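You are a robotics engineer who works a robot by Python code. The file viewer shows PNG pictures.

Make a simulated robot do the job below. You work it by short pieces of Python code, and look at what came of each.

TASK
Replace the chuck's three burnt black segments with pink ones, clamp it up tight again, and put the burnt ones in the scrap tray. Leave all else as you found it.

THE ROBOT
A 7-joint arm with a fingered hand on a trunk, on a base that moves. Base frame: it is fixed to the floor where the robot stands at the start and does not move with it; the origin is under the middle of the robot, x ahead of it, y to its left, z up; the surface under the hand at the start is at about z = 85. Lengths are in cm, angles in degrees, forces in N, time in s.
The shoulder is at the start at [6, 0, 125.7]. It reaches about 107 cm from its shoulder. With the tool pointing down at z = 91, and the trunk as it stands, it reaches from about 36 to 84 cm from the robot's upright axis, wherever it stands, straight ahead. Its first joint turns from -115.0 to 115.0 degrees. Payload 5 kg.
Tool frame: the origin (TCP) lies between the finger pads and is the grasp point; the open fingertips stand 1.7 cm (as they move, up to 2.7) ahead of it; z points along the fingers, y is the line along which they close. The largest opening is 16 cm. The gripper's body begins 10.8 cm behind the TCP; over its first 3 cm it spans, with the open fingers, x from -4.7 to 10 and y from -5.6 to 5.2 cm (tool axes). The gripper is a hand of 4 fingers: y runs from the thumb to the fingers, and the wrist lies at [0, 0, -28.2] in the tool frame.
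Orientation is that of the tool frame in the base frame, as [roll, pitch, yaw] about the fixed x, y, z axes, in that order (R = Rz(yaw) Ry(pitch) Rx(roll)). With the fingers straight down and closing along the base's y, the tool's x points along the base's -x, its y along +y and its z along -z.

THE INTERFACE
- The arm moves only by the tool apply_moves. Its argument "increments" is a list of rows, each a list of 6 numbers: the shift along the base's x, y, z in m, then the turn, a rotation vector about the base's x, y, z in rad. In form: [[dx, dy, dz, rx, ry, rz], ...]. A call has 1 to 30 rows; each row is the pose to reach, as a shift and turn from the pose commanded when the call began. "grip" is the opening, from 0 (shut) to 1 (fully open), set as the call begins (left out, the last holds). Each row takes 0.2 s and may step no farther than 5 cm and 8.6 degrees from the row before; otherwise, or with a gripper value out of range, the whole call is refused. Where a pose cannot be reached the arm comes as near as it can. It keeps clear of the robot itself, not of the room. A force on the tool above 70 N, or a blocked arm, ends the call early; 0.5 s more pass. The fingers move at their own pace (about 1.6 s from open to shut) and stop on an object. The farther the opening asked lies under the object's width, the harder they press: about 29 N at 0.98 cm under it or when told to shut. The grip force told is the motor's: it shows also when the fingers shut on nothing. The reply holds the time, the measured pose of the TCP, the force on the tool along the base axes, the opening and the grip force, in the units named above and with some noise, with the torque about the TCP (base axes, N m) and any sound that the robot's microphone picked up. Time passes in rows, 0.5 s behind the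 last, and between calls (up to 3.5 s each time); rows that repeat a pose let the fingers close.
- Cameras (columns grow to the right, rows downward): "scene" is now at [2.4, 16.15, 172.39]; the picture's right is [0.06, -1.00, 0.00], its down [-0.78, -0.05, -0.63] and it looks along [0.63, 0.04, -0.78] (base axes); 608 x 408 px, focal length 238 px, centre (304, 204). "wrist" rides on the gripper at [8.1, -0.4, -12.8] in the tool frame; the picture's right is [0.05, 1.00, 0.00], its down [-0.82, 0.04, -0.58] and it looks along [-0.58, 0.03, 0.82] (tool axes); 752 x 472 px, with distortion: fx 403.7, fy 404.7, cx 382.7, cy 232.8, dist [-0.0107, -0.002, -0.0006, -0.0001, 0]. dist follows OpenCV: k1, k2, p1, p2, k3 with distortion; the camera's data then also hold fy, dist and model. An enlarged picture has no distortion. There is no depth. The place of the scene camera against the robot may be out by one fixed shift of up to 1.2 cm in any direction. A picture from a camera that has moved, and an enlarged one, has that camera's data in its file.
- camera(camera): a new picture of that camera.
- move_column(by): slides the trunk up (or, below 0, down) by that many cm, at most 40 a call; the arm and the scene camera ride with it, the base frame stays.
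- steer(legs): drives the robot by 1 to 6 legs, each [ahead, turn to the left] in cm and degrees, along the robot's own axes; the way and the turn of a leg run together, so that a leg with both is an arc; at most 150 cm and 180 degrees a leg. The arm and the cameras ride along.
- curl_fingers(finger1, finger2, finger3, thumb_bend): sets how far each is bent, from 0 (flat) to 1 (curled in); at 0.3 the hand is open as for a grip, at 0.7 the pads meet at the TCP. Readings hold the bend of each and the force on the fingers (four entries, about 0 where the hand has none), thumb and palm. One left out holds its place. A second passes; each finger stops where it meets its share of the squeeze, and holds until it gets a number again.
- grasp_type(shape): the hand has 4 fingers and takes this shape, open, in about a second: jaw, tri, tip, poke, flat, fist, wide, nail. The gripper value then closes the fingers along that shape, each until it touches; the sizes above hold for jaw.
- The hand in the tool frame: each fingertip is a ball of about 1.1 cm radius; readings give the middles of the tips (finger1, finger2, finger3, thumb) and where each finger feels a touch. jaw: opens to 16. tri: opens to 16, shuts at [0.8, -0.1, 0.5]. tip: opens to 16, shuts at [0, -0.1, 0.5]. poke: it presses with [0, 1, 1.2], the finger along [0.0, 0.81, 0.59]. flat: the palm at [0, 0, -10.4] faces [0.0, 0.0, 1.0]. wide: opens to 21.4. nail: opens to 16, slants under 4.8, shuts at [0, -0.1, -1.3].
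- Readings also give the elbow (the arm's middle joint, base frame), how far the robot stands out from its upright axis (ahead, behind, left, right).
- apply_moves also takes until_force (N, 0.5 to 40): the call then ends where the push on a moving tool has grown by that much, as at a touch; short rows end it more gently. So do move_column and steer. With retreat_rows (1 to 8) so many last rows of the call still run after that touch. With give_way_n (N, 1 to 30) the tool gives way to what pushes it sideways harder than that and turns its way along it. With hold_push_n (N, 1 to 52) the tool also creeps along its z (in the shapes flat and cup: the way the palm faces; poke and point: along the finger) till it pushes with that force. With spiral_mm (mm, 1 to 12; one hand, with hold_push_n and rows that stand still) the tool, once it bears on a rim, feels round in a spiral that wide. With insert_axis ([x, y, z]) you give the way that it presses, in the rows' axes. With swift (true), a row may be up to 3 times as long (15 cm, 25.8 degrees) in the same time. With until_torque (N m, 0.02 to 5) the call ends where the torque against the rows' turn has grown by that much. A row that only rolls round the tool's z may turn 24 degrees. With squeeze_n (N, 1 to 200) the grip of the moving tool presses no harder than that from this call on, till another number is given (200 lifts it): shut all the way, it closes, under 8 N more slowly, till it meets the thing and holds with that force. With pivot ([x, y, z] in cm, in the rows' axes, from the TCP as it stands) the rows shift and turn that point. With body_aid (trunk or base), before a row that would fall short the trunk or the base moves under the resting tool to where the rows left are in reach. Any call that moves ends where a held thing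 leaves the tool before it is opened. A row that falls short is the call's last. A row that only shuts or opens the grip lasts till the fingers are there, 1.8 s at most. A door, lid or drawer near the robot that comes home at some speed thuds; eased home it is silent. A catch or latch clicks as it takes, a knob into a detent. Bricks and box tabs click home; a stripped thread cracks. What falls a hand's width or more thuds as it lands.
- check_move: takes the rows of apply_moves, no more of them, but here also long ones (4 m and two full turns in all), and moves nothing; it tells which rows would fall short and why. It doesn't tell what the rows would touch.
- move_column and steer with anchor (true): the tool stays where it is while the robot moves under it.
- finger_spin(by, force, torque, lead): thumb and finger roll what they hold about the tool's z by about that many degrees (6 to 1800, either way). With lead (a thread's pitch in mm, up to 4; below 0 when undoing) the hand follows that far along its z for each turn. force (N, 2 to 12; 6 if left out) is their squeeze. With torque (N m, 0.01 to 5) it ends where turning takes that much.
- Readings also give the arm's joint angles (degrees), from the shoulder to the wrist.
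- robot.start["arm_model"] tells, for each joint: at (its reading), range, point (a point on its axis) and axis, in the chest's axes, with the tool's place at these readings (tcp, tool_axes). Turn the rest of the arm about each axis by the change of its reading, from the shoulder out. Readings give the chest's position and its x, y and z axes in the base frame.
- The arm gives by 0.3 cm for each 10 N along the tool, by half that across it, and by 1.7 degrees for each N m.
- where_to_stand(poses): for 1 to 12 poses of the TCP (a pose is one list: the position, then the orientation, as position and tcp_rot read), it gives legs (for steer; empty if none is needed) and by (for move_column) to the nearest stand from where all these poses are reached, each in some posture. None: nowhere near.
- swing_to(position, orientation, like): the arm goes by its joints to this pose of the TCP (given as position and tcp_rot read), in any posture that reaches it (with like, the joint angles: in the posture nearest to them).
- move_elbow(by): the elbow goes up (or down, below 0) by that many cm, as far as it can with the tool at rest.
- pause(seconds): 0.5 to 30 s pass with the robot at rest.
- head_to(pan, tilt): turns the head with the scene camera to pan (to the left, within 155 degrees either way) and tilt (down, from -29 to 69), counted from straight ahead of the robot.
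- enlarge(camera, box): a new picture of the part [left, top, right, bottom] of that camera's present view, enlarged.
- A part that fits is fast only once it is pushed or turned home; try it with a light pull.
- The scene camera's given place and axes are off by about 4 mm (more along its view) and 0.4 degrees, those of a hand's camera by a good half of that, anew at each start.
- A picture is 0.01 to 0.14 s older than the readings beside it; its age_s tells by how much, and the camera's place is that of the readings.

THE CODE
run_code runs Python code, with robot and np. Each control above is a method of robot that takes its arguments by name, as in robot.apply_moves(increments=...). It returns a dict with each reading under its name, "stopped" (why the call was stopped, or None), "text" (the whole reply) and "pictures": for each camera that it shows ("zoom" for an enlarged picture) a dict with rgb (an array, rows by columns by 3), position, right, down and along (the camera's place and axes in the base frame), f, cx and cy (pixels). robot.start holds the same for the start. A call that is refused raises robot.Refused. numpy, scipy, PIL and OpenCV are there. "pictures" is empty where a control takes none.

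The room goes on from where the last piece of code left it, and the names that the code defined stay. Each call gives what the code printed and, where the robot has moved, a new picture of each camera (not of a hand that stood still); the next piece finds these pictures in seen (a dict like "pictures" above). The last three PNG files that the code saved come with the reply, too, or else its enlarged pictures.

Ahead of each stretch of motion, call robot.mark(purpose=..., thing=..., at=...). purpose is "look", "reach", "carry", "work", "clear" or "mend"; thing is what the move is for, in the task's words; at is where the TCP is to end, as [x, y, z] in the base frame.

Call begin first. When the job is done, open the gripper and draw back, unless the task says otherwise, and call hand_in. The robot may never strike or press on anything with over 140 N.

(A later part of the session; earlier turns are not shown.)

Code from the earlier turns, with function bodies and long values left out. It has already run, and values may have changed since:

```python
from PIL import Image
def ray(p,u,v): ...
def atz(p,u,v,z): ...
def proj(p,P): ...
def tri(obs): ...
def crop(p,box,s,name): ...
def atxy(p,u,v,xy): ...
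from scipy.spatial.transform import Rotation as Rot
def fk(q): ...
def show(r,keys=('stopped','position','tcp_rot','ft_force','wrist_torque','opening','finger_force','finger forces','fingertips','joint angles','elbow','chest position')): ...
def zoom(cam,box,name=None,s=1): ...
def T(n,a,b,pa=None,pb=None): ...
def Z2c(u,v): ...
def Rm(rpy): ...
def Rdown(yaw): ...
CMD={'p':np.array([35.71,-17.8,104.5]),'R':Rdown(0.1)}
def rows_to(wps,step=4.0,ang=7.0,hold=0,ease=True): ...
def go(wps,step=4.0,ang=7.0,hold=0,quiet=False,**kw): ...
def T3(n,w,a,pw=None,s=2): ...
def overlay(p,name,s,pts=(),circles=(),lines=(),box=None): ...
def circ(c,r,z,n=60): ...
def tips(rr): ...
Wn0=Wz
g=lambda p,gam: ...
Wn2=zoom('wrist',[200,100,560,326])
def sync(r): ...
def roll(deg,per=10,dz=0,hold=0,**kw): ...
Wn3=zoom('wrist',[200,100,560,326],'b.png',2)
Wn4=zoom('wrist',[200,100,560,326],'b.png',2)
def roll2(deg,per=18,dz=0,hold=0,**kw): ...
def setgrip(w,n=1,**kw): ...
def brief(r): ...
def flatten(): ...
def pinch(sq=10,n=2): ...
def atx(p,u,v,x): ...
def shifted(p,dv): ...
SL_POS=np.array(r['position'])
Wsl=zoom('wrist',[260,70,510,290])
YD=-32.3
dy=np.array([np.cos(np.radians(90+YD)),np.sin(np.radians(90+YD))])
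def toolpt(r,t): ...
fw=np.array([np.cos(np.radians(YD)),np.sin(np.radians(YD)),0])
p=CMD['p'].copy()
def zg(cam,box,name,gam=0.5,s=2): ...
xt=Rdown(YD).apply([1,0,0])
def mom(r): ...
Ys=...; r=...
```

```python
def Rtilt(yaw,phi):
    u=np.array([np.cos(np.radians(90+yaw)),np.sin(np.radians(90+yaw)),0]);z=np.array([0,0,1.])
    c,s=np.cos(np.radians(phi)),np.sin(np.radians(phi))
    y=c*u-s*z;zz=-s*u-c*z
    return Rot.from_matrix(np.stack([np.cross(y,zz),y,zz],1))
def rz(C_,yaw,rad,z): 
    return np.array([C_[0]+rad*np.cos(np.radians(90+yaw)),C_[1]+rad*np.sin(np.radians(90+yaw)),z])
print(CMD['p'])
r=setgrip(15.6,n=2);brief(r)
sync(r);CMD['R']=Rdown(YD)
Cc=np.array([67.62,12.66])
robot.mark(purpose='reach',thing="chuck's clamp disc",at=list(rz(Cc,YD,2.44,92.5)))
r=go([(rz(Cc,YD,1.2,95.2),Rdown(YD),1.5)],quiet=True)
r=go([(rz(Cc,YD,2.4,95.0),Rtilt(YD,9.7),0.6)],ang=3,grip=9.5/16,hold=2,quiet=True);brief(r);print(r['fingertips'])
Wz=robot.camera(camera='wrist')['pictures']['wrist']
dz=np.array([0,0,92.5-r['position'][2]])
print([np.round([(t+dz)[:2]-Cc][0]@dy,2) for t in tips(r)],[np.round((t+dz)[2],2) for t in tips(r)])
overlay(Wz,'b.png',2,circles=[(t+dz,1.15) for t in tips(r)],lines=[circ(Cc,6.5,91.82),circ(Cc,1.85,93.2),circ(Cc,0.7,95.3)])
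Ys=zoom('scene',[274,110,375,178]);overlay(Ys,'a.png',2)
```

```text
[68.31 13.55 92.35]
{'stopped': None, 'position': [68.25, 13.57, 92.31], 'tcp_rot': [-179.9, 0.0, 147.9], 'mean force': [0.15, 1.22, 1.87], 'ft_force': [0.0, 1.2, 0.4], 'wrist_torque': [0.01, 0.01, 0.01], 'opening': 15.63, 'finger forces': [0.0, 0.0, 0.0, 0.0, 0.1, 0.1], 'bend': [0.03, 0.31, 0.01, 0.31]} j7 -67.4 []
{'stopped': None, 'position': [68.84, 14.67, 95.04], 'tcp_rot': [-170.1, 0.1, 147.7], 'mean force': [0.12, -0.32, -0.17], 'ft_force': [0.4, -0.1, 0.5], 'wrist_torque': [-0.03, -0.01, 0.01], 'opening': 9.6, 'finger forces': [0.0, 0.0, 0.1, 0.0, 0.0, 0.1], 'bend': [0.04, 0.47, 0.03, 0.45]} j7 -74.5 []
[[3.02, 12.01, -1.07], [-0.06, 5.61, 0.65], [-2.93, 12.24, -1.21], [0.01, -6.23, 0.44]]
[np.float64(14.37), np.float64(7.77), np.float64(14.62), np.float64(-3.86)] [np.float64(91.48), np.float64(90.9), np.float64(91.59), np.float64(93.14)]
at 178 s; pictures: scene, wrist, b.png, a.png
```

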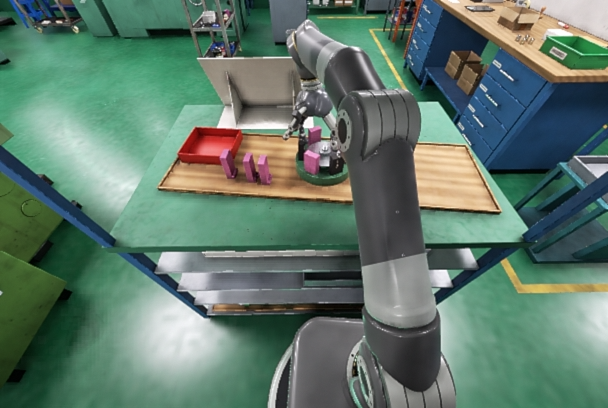

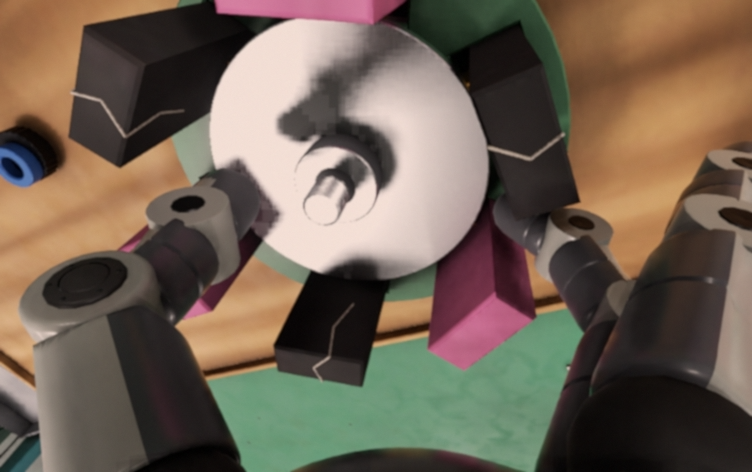

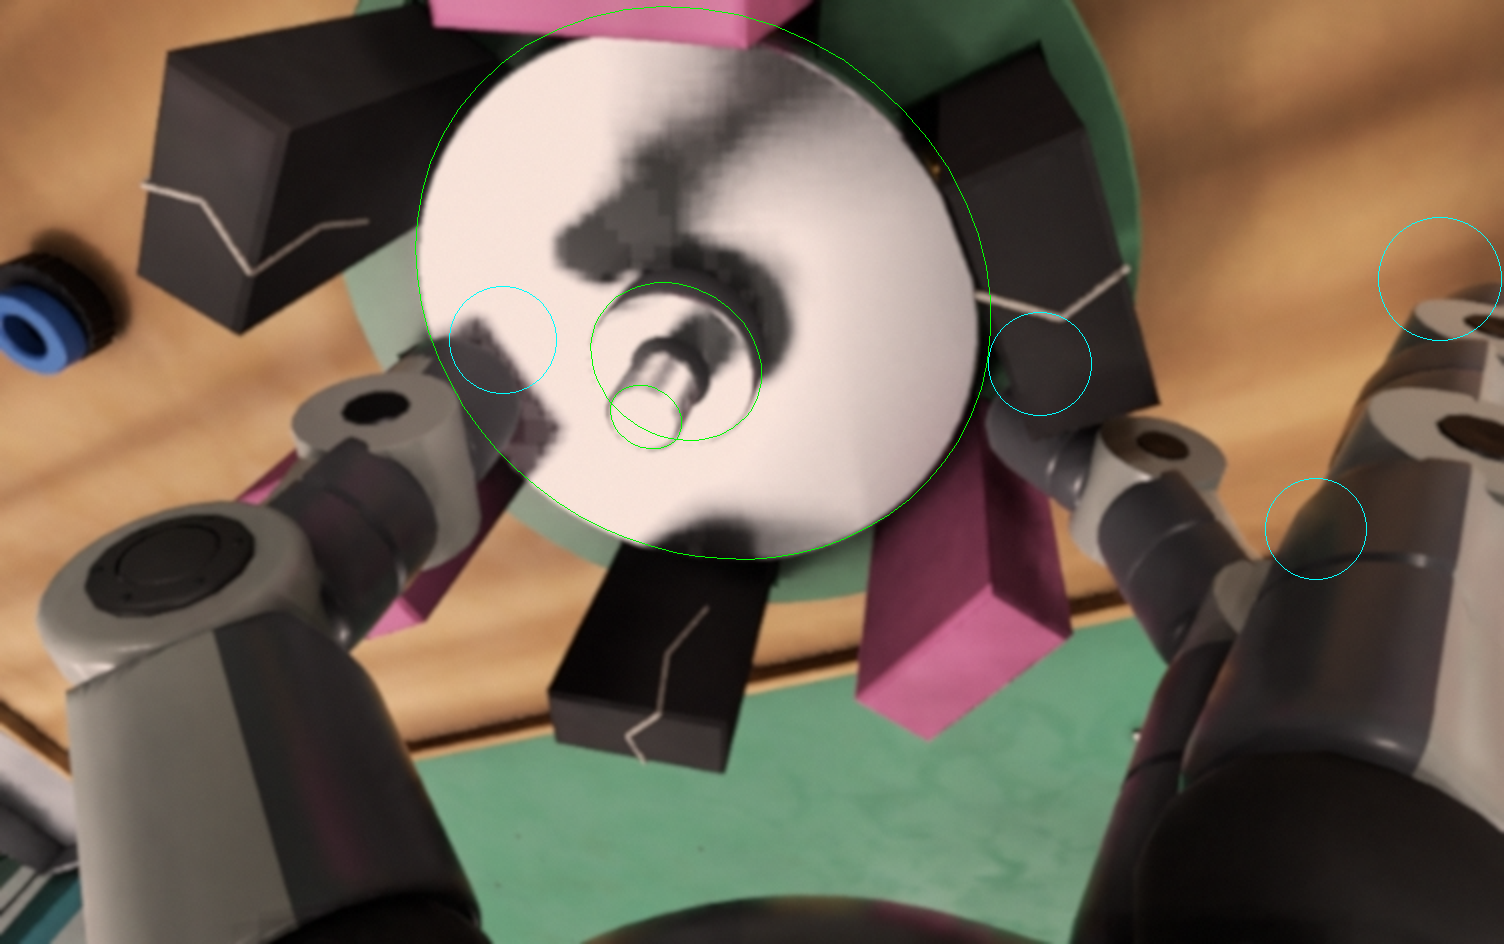

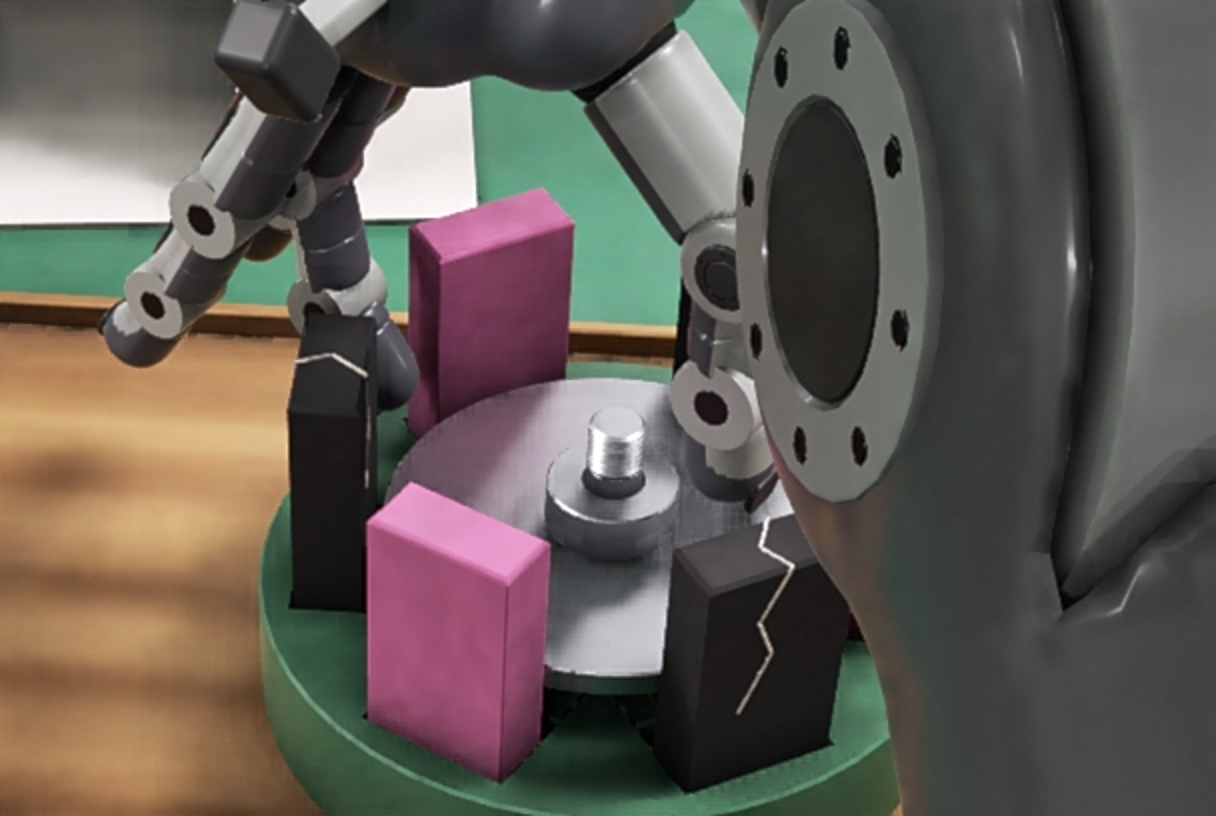

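```python
r=go([(rz(Cc,YD,2.65,93.3),None,0.8),(rz(Cc,YD,2.65,92.2),None,0.2)],until_force=2,quiet=True);brief(r)
print([np.round([(t)[:2]-Cc][0]@dy,2) for t in tips(r)],[np.round((t)[2],2) for t in tips(r)])
Wz=zoom('wrist',[180,80,600,340]);overlay(Wz,'b.png',2,circles=[(t,1.1) for t in tips(r)],lines=[circ(Cc,6.4,91.82),circ(Cc,1.85,93.2),circ(Cc,0.7,95.3)])
```

```text
{'stopped': "stopped in row 9: the force on the tool changed by as much as was asked; the commanded pose now lies on the row's line, as far along as the tool got", 'position': [69.02, 14.97, 92.63], 'tcp_rot': [-170.2, 0.1, 147.7], 'ft_force': [0.1, 0.5, 0.4], 'wrist_torque': [0.04, 0.01, 0.01], 'opening': 9.57, 'finger forces': [0.0, 0.3, 0.1, 0.1, 0.1, 0.1], 'bend': [0.06, 0.46, 0.03, 0.46], 'touch': [None, [0.12, 5.98, 1.93], None, None]} j7 -71.7 []
[np.float64(14.47), np.float64(8.37), np.float64(14.97), np.float64(-3.38)] [np.float64(91.44), np.float64(91.02), np.float64(91.74), np.float64(93.34)]
at 180 s; pictures: scene, wrist, b.png
```

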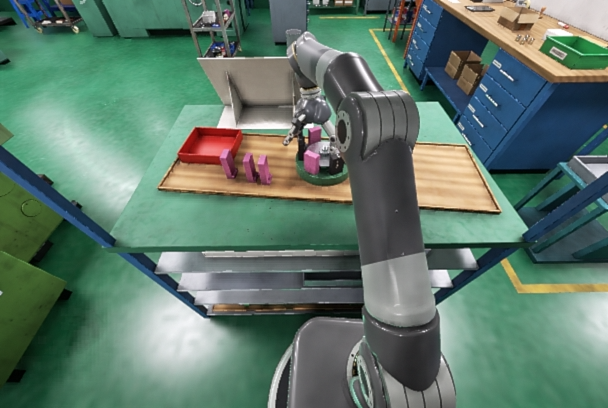

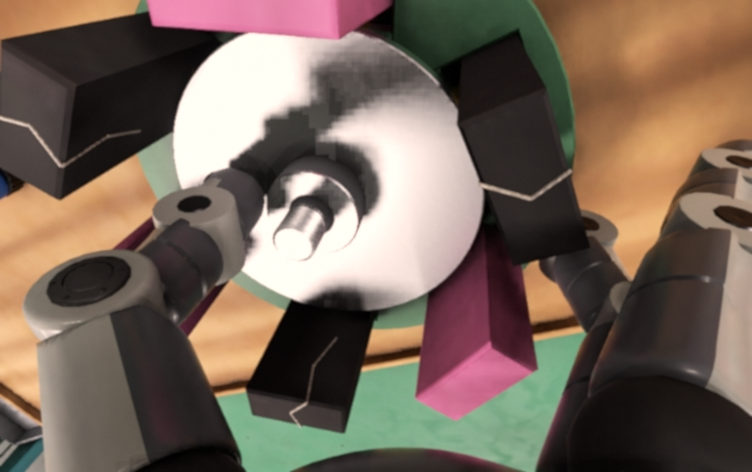

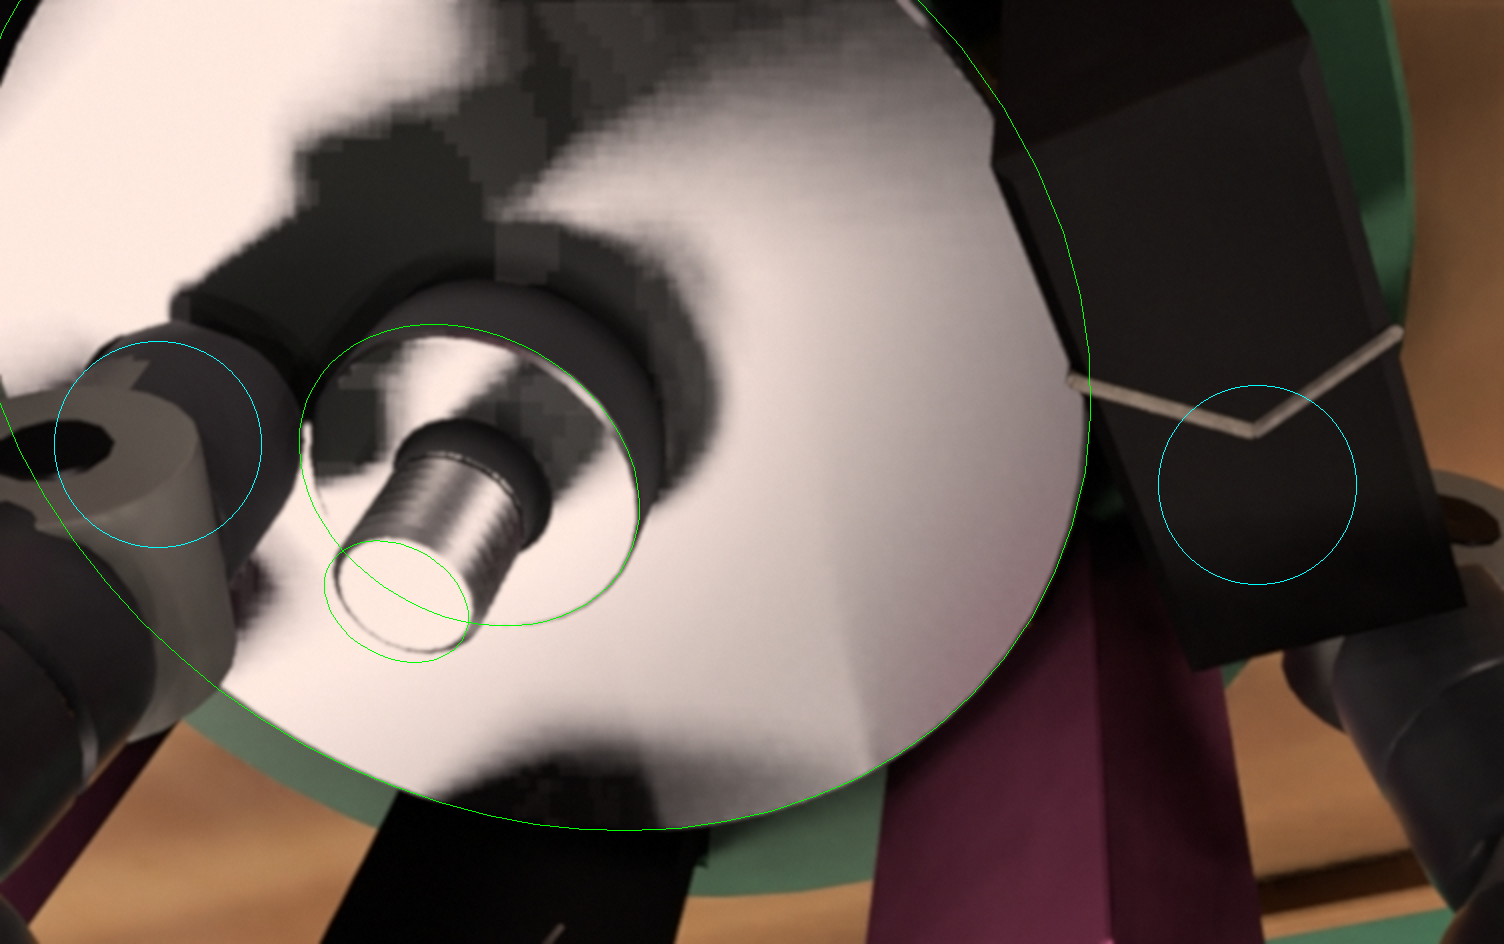

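```python
u3=np.array([dy[0],dy[1],0]);CMD['R']=Rtilt(YD,9.7)
p=CMD['p'].copy()
r=go([(p-0.15*u3,None),(p-0.3*u3-[0,0,0.08],None)],grip=0,squeeze_n=200,hold=4,quiet=True);brief(r);print(r['fingertips'])
print([np.round([(t)[:2]-Cc][0]@dy,2) for t in tips(r)],[np.round((t)[2],2) for t in tips(r)])
Wd2=zoom('wrist',[180,80,600,340]);overlay(Wd2,'b.png',2)
```

```text
{'stopped': None, 'position': [68.79, 14.84, 92.56], 'tcp_rot': [-170.4, 0.0, 147.8], 'mean force': [-0.42, 1.71, -0.02], 'ft_force': [-1.6, 1.7, -0.6], 'wrist_torque': [0.18, -0.1, -0.02], 'opening': 7.9, 'finger forces': [0.0, 27.6, 0.0, 0.0, 26.8, 0.1], 'bend': [0.15, 0.51, 0.19, 0.49], 'touch': [None, [-0.21, 4.13, 0.78], None, [-0.11, -4.39, 0.22]]} j7 -71.2 []
[[3.0, 10.84, -0.22], [-0.04, 4.79, 0.57], [-3.05, 10.48, -0.03], [-0.01, -5.41, 0.43]]
[np.float64(13.19), np.float64(7.1), np.float64(12.81), np.float64(-2.94)] [np.float64(90.97), np.float64(91.2), np.float64(90.84), np.float64(93.04)]
at 182 s; pictures: scene, wrist, b.png
```

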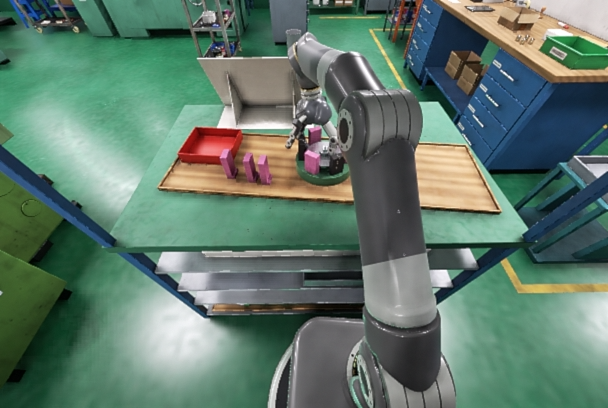

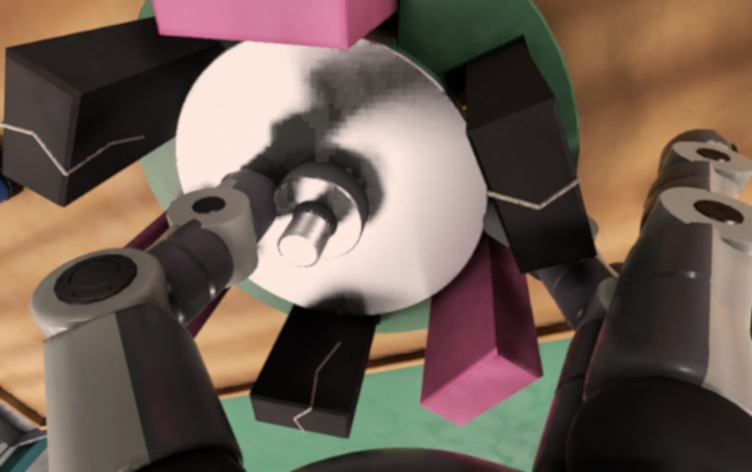

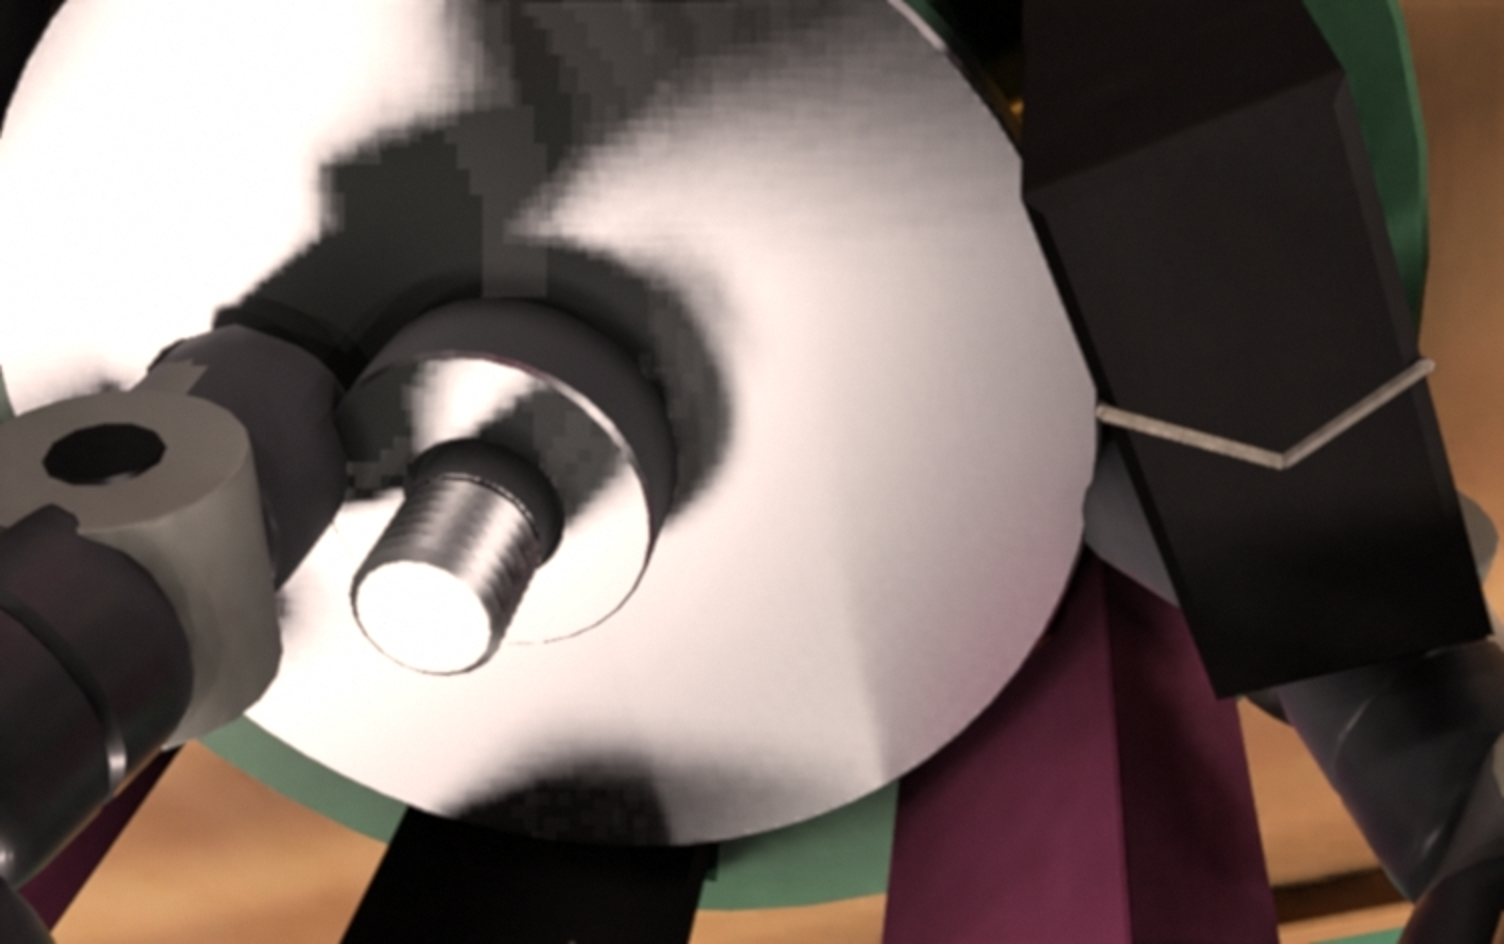

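```python
from scipy.optimize import least_squares
CAMT=dict(position=np.array([8.1,-0.4,-12.8]))
# camera axes in the tool frame (mean of two readings)
Rc=[]
for W,rot in [(Wn0,[-179.9,0,180]),(Wn2,[178.1,-0.5,-51.8]),(Wn4,[-179.7,0.2,-171.9]),(Wd2,r['tcp_rot'])]:
    Rc.append(Rot.from_matrix(Rm(rot).inv().as_matrix()@np.stack([W['right'],W['down'],W['along']],1)))
RC=Rot.concatenate(Rc).mean();M=RC.as_matrix();print(M.T)
def intool(p,e=(0,0,0)):
    q=dict(p);q['position']=CAMT['position']+np.array(e);q['right'],q['down'],q['along']=M[:,0],M[:,1],M[:,2];return q
def onplane(p,u,v,P0,n):
    o,d=ray(p,u,v);return o+d*((np.array(P0)-o)@n)/(d@n)
def fitcirc(P):
    P=np.array(P);f=least_squares(lambda x:np.hypot(P[:,0]-x[0],P[:,1]-x[1])-x[2],[P[:,0].mean(),P[:,1].mean(),1]);return f.x
# nut references (2x zoom px), plane z_tool
for W,pts,zt in [(Wn3,[(775,296),(772,632),(620,570),(930,570),(650,335),(900,335)],-0.15),(Wn4,[(768,292),(765,629),(612,567),(922,567),(642,331),(893,331)],-0.1)]:
    print('nut',fitcirc([onplane(intool(W),u/2,v/2,[0,0,zt],np.array([0,0,1.])) for u,v in pts]))
R=Rm(r['tcp_rot']);n=R.inv().apply([0,0,1.]);pos=np.array(r['position'])
for nm,pts,z in [('hub',[(450,353),(560,378),(620,440),(650,520),(620,605),(545,643),(380,370)],93.2),('disc',[(700,845),(900,775),(1050,630),(250,715),(400,805),(5,125),(900,5)],91.82)]:
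    P0=R.inv().apply([0,0,z-pos[2]])
    Pw=[R.apply(onplane(intool(Wd2),u/2,v/2,P0,n)) for u,v in pts];c=fitcirc(Pw)
    print(nm,c,R.inv().apply([c[0],c[1],z-pos[2]]))
```

```text
[[ 0.05  1.   -0.  ]
 [-0.82  0.04 -0.58]
 [-0.58  0.03  0.82]]
nut [0.03 0.13 1.77]
nut [0.03 0.06 1.77]
hub [-1.01 -2.22  1.8 ] [-0.33 -2.49 -0.23]
disc [-0.92 -2.22  6.3 ] [-0.4  -2.22  1.13]
at 182 s; pictures: none, as the robot has not moved
```

```python
r=setgrip(8.9,n=1);brief(r)
r=go([(CMD['p']+0.36*fw-[0,0,0.05],None)],quiet=True);brief(r)
r=setgrip(0,n=4,squeeze_n=200);brief(r);print(r['fingertips'])
print([np.round([(t)[:2]-Cc][0]@dy,2) for t in tips(r)],[np.round((t)[2],2) for t in tips(r)])
Wd2=zoom('wrist',[180,80,600,340]);overlay(Wd2,'b.png',2)
```

```text
{'stopped': None, 'position': [68.86, 14.78, 92.55], 'tcp_rot': [-169.9, 0.0, 147.7], 'mean force': [-0.84, 0.85, -0.43], 'ft_force': [0.7, -0.1, 0.7], 'wrist_torque': [-0.02, -0.02, -0.02], 'opening': 8.77, 'finger forces': [0.0, 0.1, 0.1, 0.0, 0.1, 0.0], 'bend': [0.09, 0.48, 0.09, 0.48]} j7 -71.4 []
{'stopped': None, 'position': [69.19, 14.51, 92.53], 'tcp_rot': [-169.9, -0.1, 147.7], 'ft_force': [0.0, 0.3, 0.1], 'wrist_torque': [-0.01, -0.02, 0.02], 'opening': 8.77, 'finger forces': [0.0, 0.1, 0.0, 0.0, 0.0, 0.0], 'bend': [0.05, 0.48, 0.02, 0.48]} j7 -71.9 []
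{'stopped': None, 'position': [69.22, 14.49, 92.5], 'tcp_rot': [-170.5, 0.1, 147.8], 'mean force': [-0.36, -0.67, 0.0], 'ft_force': [-0.6, -0.9, 0.3], 'wrist_torque': [0.18, -0.17, -0.01], 'opening': 7.87, 'finger forces': [0.1, 27.4, 0.1, 0.0, 28.7, 0.0], 'bend': [0.18, 0.51, 0.17, 0.5], 'touch': [None, [0.05, 4.28, 0.72], None, [0.04, -4.44, 0.18]]} j7 -71.6 []
[[2.99, 10.28, 0.15], [-0.01, 4.92, 0.58], [-2.95, 10.53, -0.02], [0.06, -5.31, 0.36]]
[np.float64(12.51), np.float64(7.16), np.float64(12.8), np.float64(-2.89)] [np.float64(90.65), np.float64(91.12), np.float64(90.79), np.float64(93.02)]
at 186 s; pictures: scene, wrist, b.png
```

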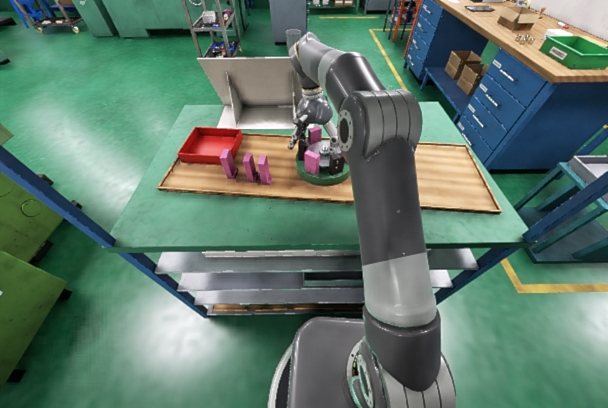

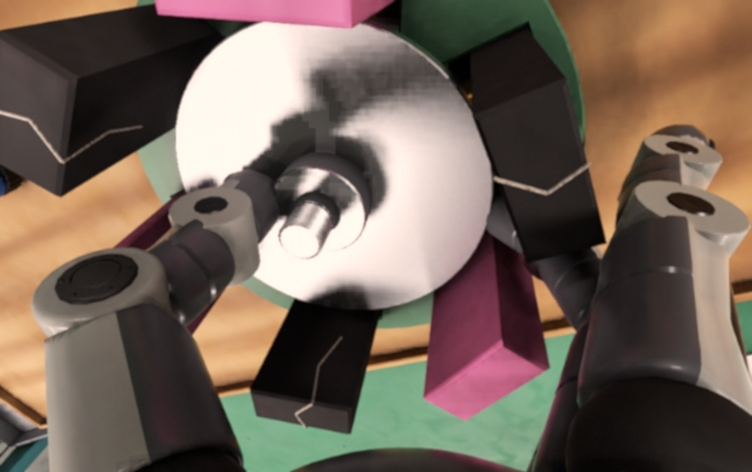

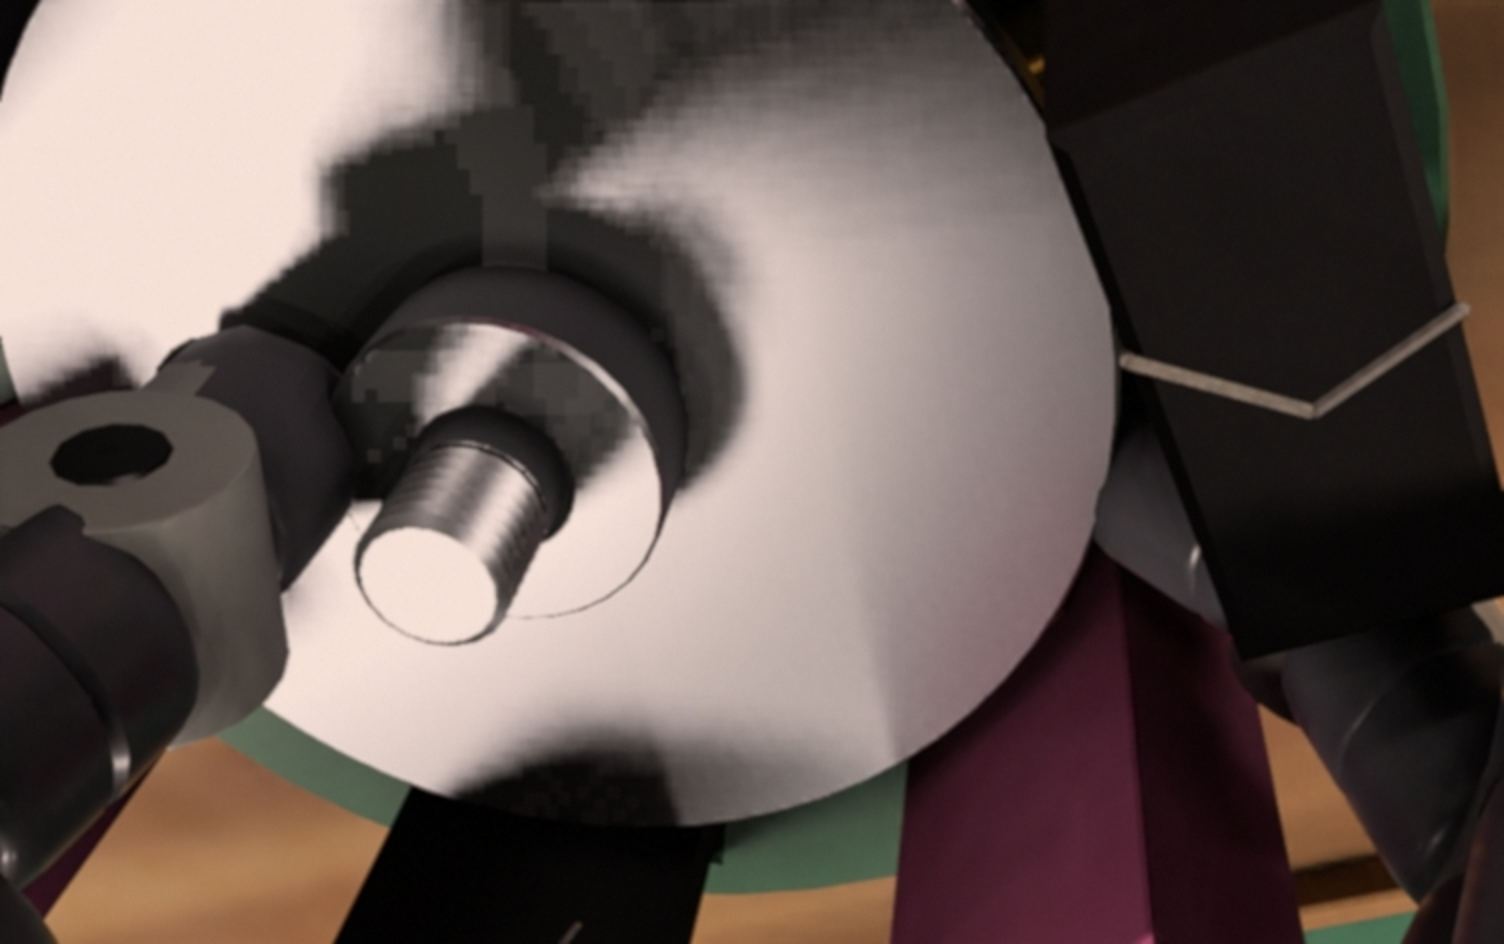

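```python
DISC_GRASP=dict(pos=np.array(r['position']),cmd=CMD['p'].copy(),rot=r['tcp_rot'],tips=r['fingertips'])
robot.mark(purpose='carry',thing="chuck's clamp disc",at=[60.5,-9.7,89.4])
p=CMD['p'].copy()
r=go([(p+[0,0,1.2],None,0.3)],until_force=18,hold=3,quiet=True);brief(r);print(r['fingertips'])
Wd3=zoom('wrist',[180,80,600,340]);overlay(Wd3,'b.png',2)
Ys=zoom('scene',[274,110,375,178]);overlay(Ys,'a.png',2)
```

```text
{'stopped': None, 'position': [69.21, 14.4, 93.42], 'tcp_rot': [-170.4, 0.1, 147.8], 'mean force': [-0.19, -0.51, -8.75], 'ft_force': [-0.1, -0.7, -9.3], 'wrist_torque': [0.23, -0.11, 0.03], 'opening': 7.88, 'finger forces': [0.0, 26.9, 0.1, 0.0, 27.4, 0.1], 'bend': [0.18, 0.51, 0.26, 0.5], 'touch': [None, [0.08, 4.28, 0.69], None, [0.18, -4.45, 0.3]]} j7 -72.6 []
[[2.99, 10.28, 0.15], [-0.04, 5.01, 0.63], [-3.0, 9.59, 0.53], [0.06, -5.31, 0.36]]
at 187 s; pictures: scene, wrist, b.png, a.png
```

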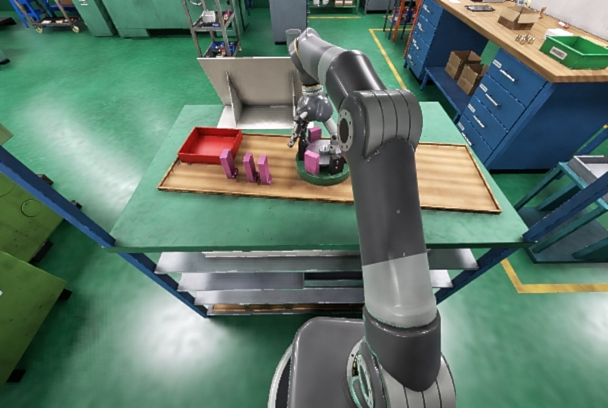

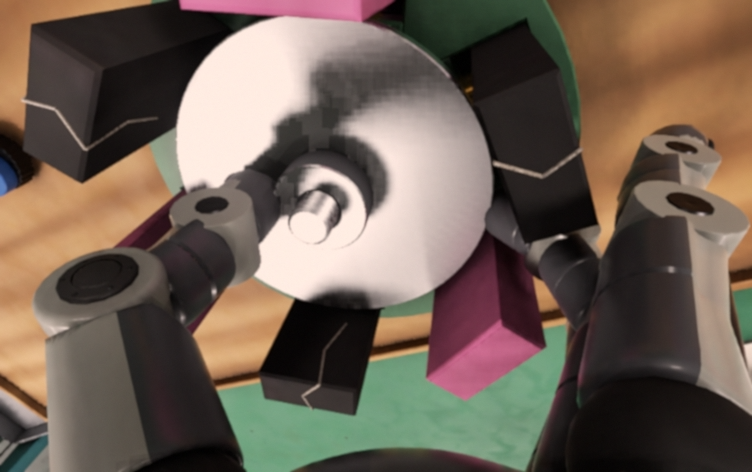

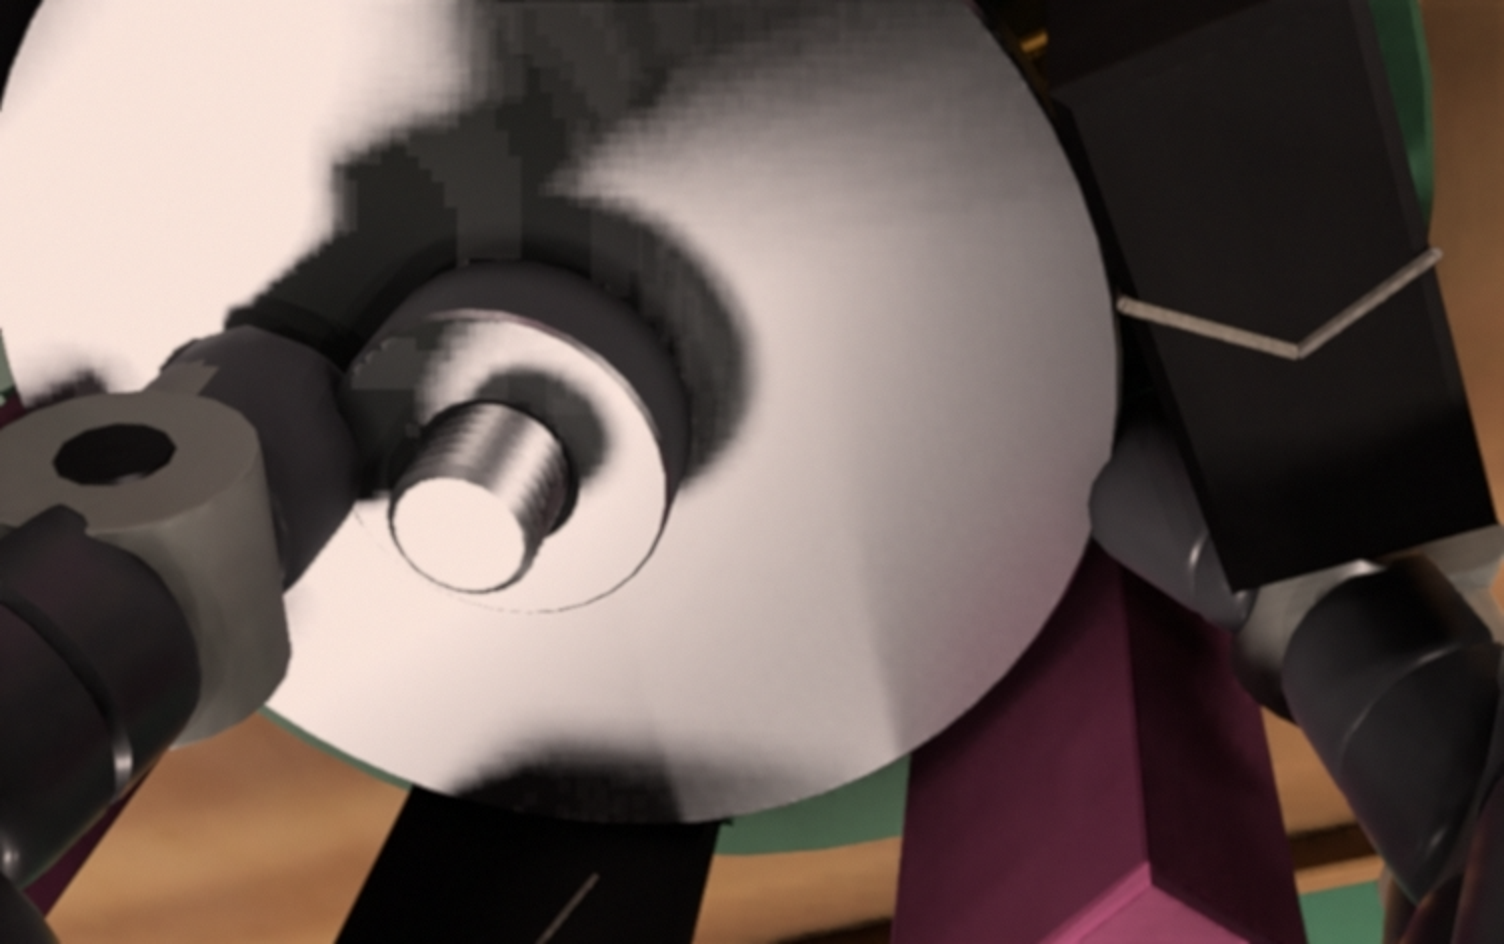

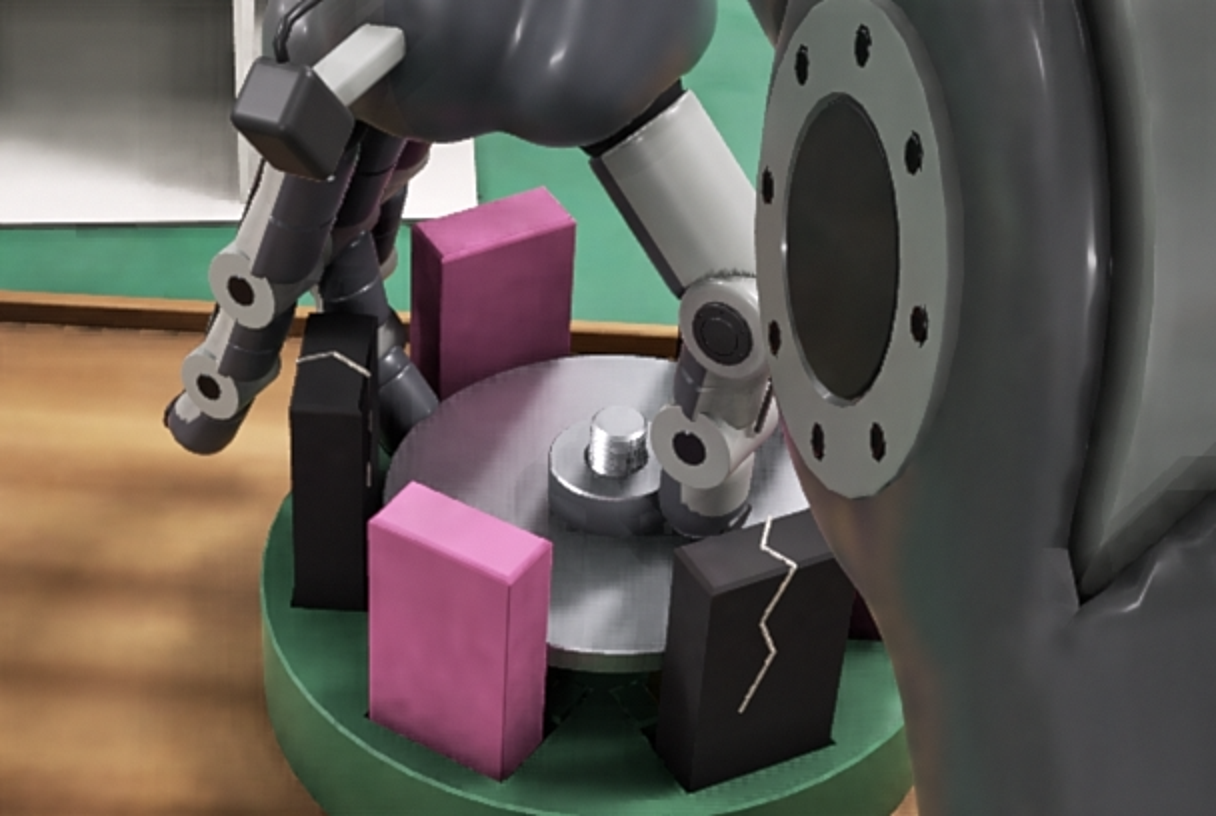

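```python
r=go([(p+[0,0,4.6],None,0.5),(p+[0,0,8.6],None,0.5)],until_force=6,quiet=True);brief(r);print(r['fingertips'])
Wd4=zoom('wrist',[180,80,600,340]);overlay(Wd4,'b.png',2)
Ys=zoom('scene',[274,110,375,178]);overlay(Ys,'a.png',2)
```

```text
{'stopped': None, 'position': [69.12, 14.48, 101.11], 'tcp_rot': [-170.2, -0.1, 147.8], 'ft_force': [1.0, -0.1, -9.0], 'wrist_torque': [0.2, -0.15, -0.02], 'opening': 7.86, 'finger forces': [0.0, 27.2, 0.1, 0.1, 26.9, 0.0], 'bend': [0.18, 0.5, 0.26, 0.5], 'touch': [None, [0.02, 4.27, 0.7], None, [0.09, -4.41, 0.34]]} j7 -84.2 []
[[2.99, 10.28, 0.15], [-0.04, 5.01, 0.63], [-3.0, 9.59, 0.53], [0.06, -5.31, 0.36]]
at 191 s; pictures: scene, wrist, b.png, a.png
```

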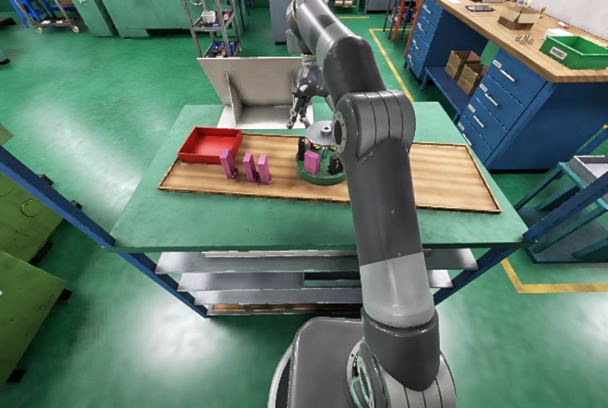

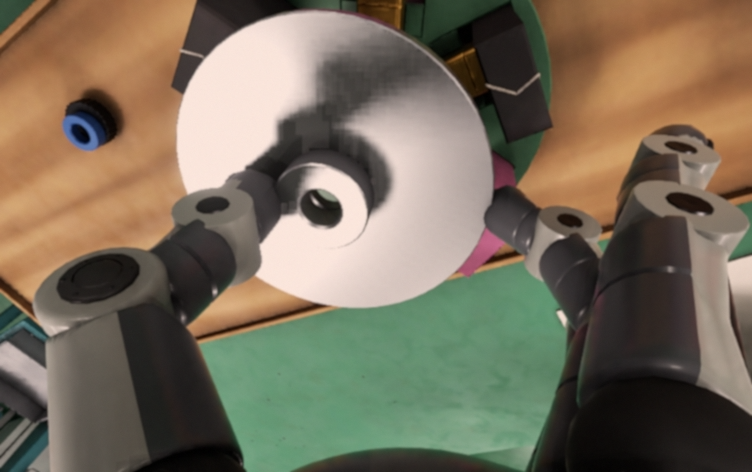

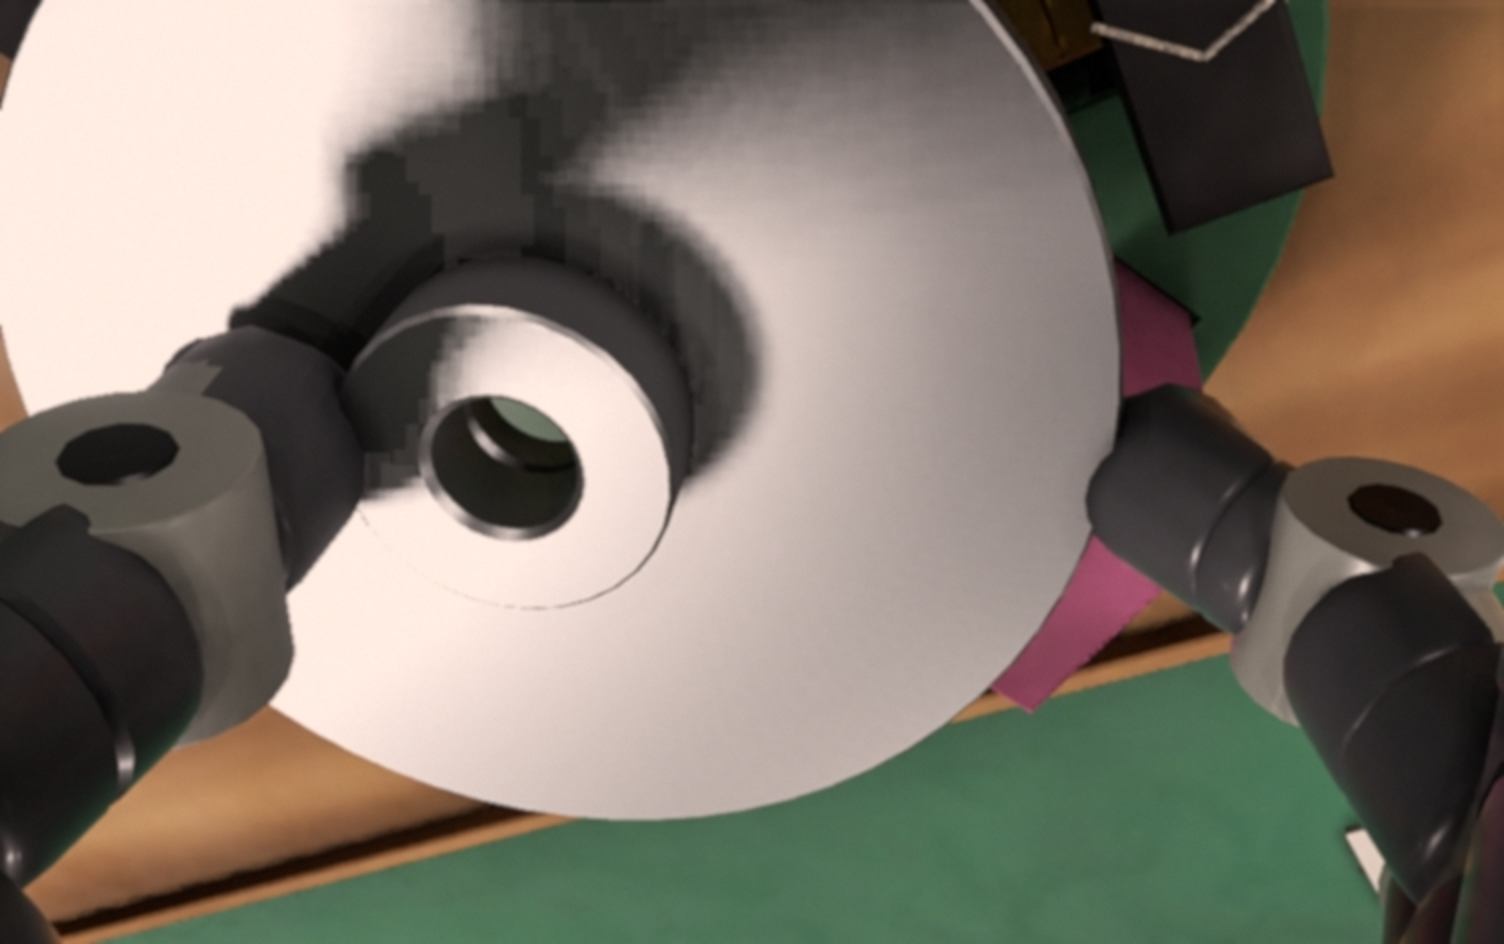

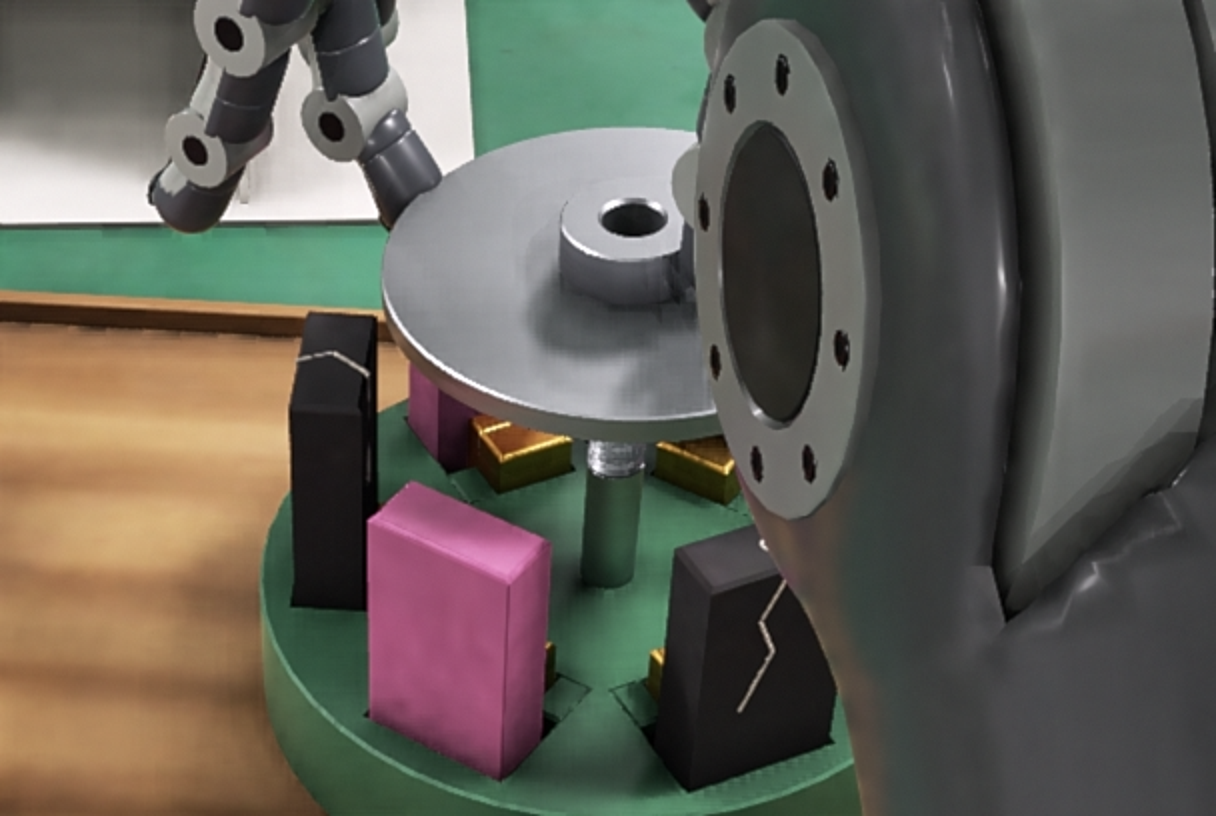

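```python
pts=[(510,540),(787,545),(650,417),(648,656),(545,462),(752,465),(548,620),(750,622)]
for z in (87.9,88.1):
    print('sleeve',fitcirc([atz(Wsl,u/1.8,v/1.8,z) for u,v in pts]))
Rs=Rm([-179.6,-0.1,177.9])
c=fitcirc([Rs.apply(onplane(intool(Wsl,(-0.03,-0.1,0)),u/1.8,v/1.8,[0,0,0.9],np.array([0,0,1.]))) for u,v in pts]);print(c,SL_POS[:2]+c[:2])
PED=np.array([58.7,-10.68])
Y2_=-80
# TCP offset from disc centre as gripped
off=DISC_GRASP['cmd'][:2]-np.array([67.7,12.5]);print(off,off@dy,off@fw[:2])
def dpose(c,yaw,z): return (rz(c,yaw,2.44,z),Rtilt(yaw,9.7))
zc=CMD['p'][2]
wps=[dpose([67.2,11.5],-35,zc)+(0.7,),dpose([63,1],-57,zc)+(2.2,),dpose([59.3,-9],-77,zc-1)+(2.2,),dpose(PED,Y2_,zc-3.5)+(1.5,),dpose(PED,Y2_,92.0)+(1.5,)]
r=go(wps,ang=4.5,hold=1,quiet=True);brief(r);print(r['fingertips'])
Wd5=zoom('wrist',[180,80,600,340]);overlay(Wd5,'b.png',2)
Ys=zoom('scene',[340,140,440,208]);overlay(Ys,'a.png',2)
Yc=zoom('scene',[274,120,375,188]);overlay(Yc,'c.png',2)
```

```text
sleeve [ 59.07 -10.58   1.46]
sleeve [ 58.95 -10.58   1.44]
[ 0.55 -0.27  1.44] [ 59.08 -10.74]
[1.46 2.02] 2.4931418292525547 0.15589531685997807
{'stopped': None, 'position': [61.06, -10.24, 91.97], 'tcp_rot': [-170.2, 0.1, 100.0], 'ft_force': [0.1, 0.5, -10.1], 'wrist_torque': [0.01, -0.23, 0.0], 'opening': 7.85, 'finger forces': [0.0, 27.3, 0.1, 0.0, 26.7, 0.1], 'bend': [0.19, 0.5, 0.26, 0.5], 'touch': [None, [0.05, 4.35, 0.7], None, [0.14, -4.31, 0.27]]} j7 -48.0 []
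[[2.99, 10.18, 0.16], [-0.04, 5.01, 0.63], [-3.0, 9.59, 0.53], [-0.01, -5.19, 0.4]]
at 197 s; pictures: scene, wrist, b.png, a.png, c.png
```

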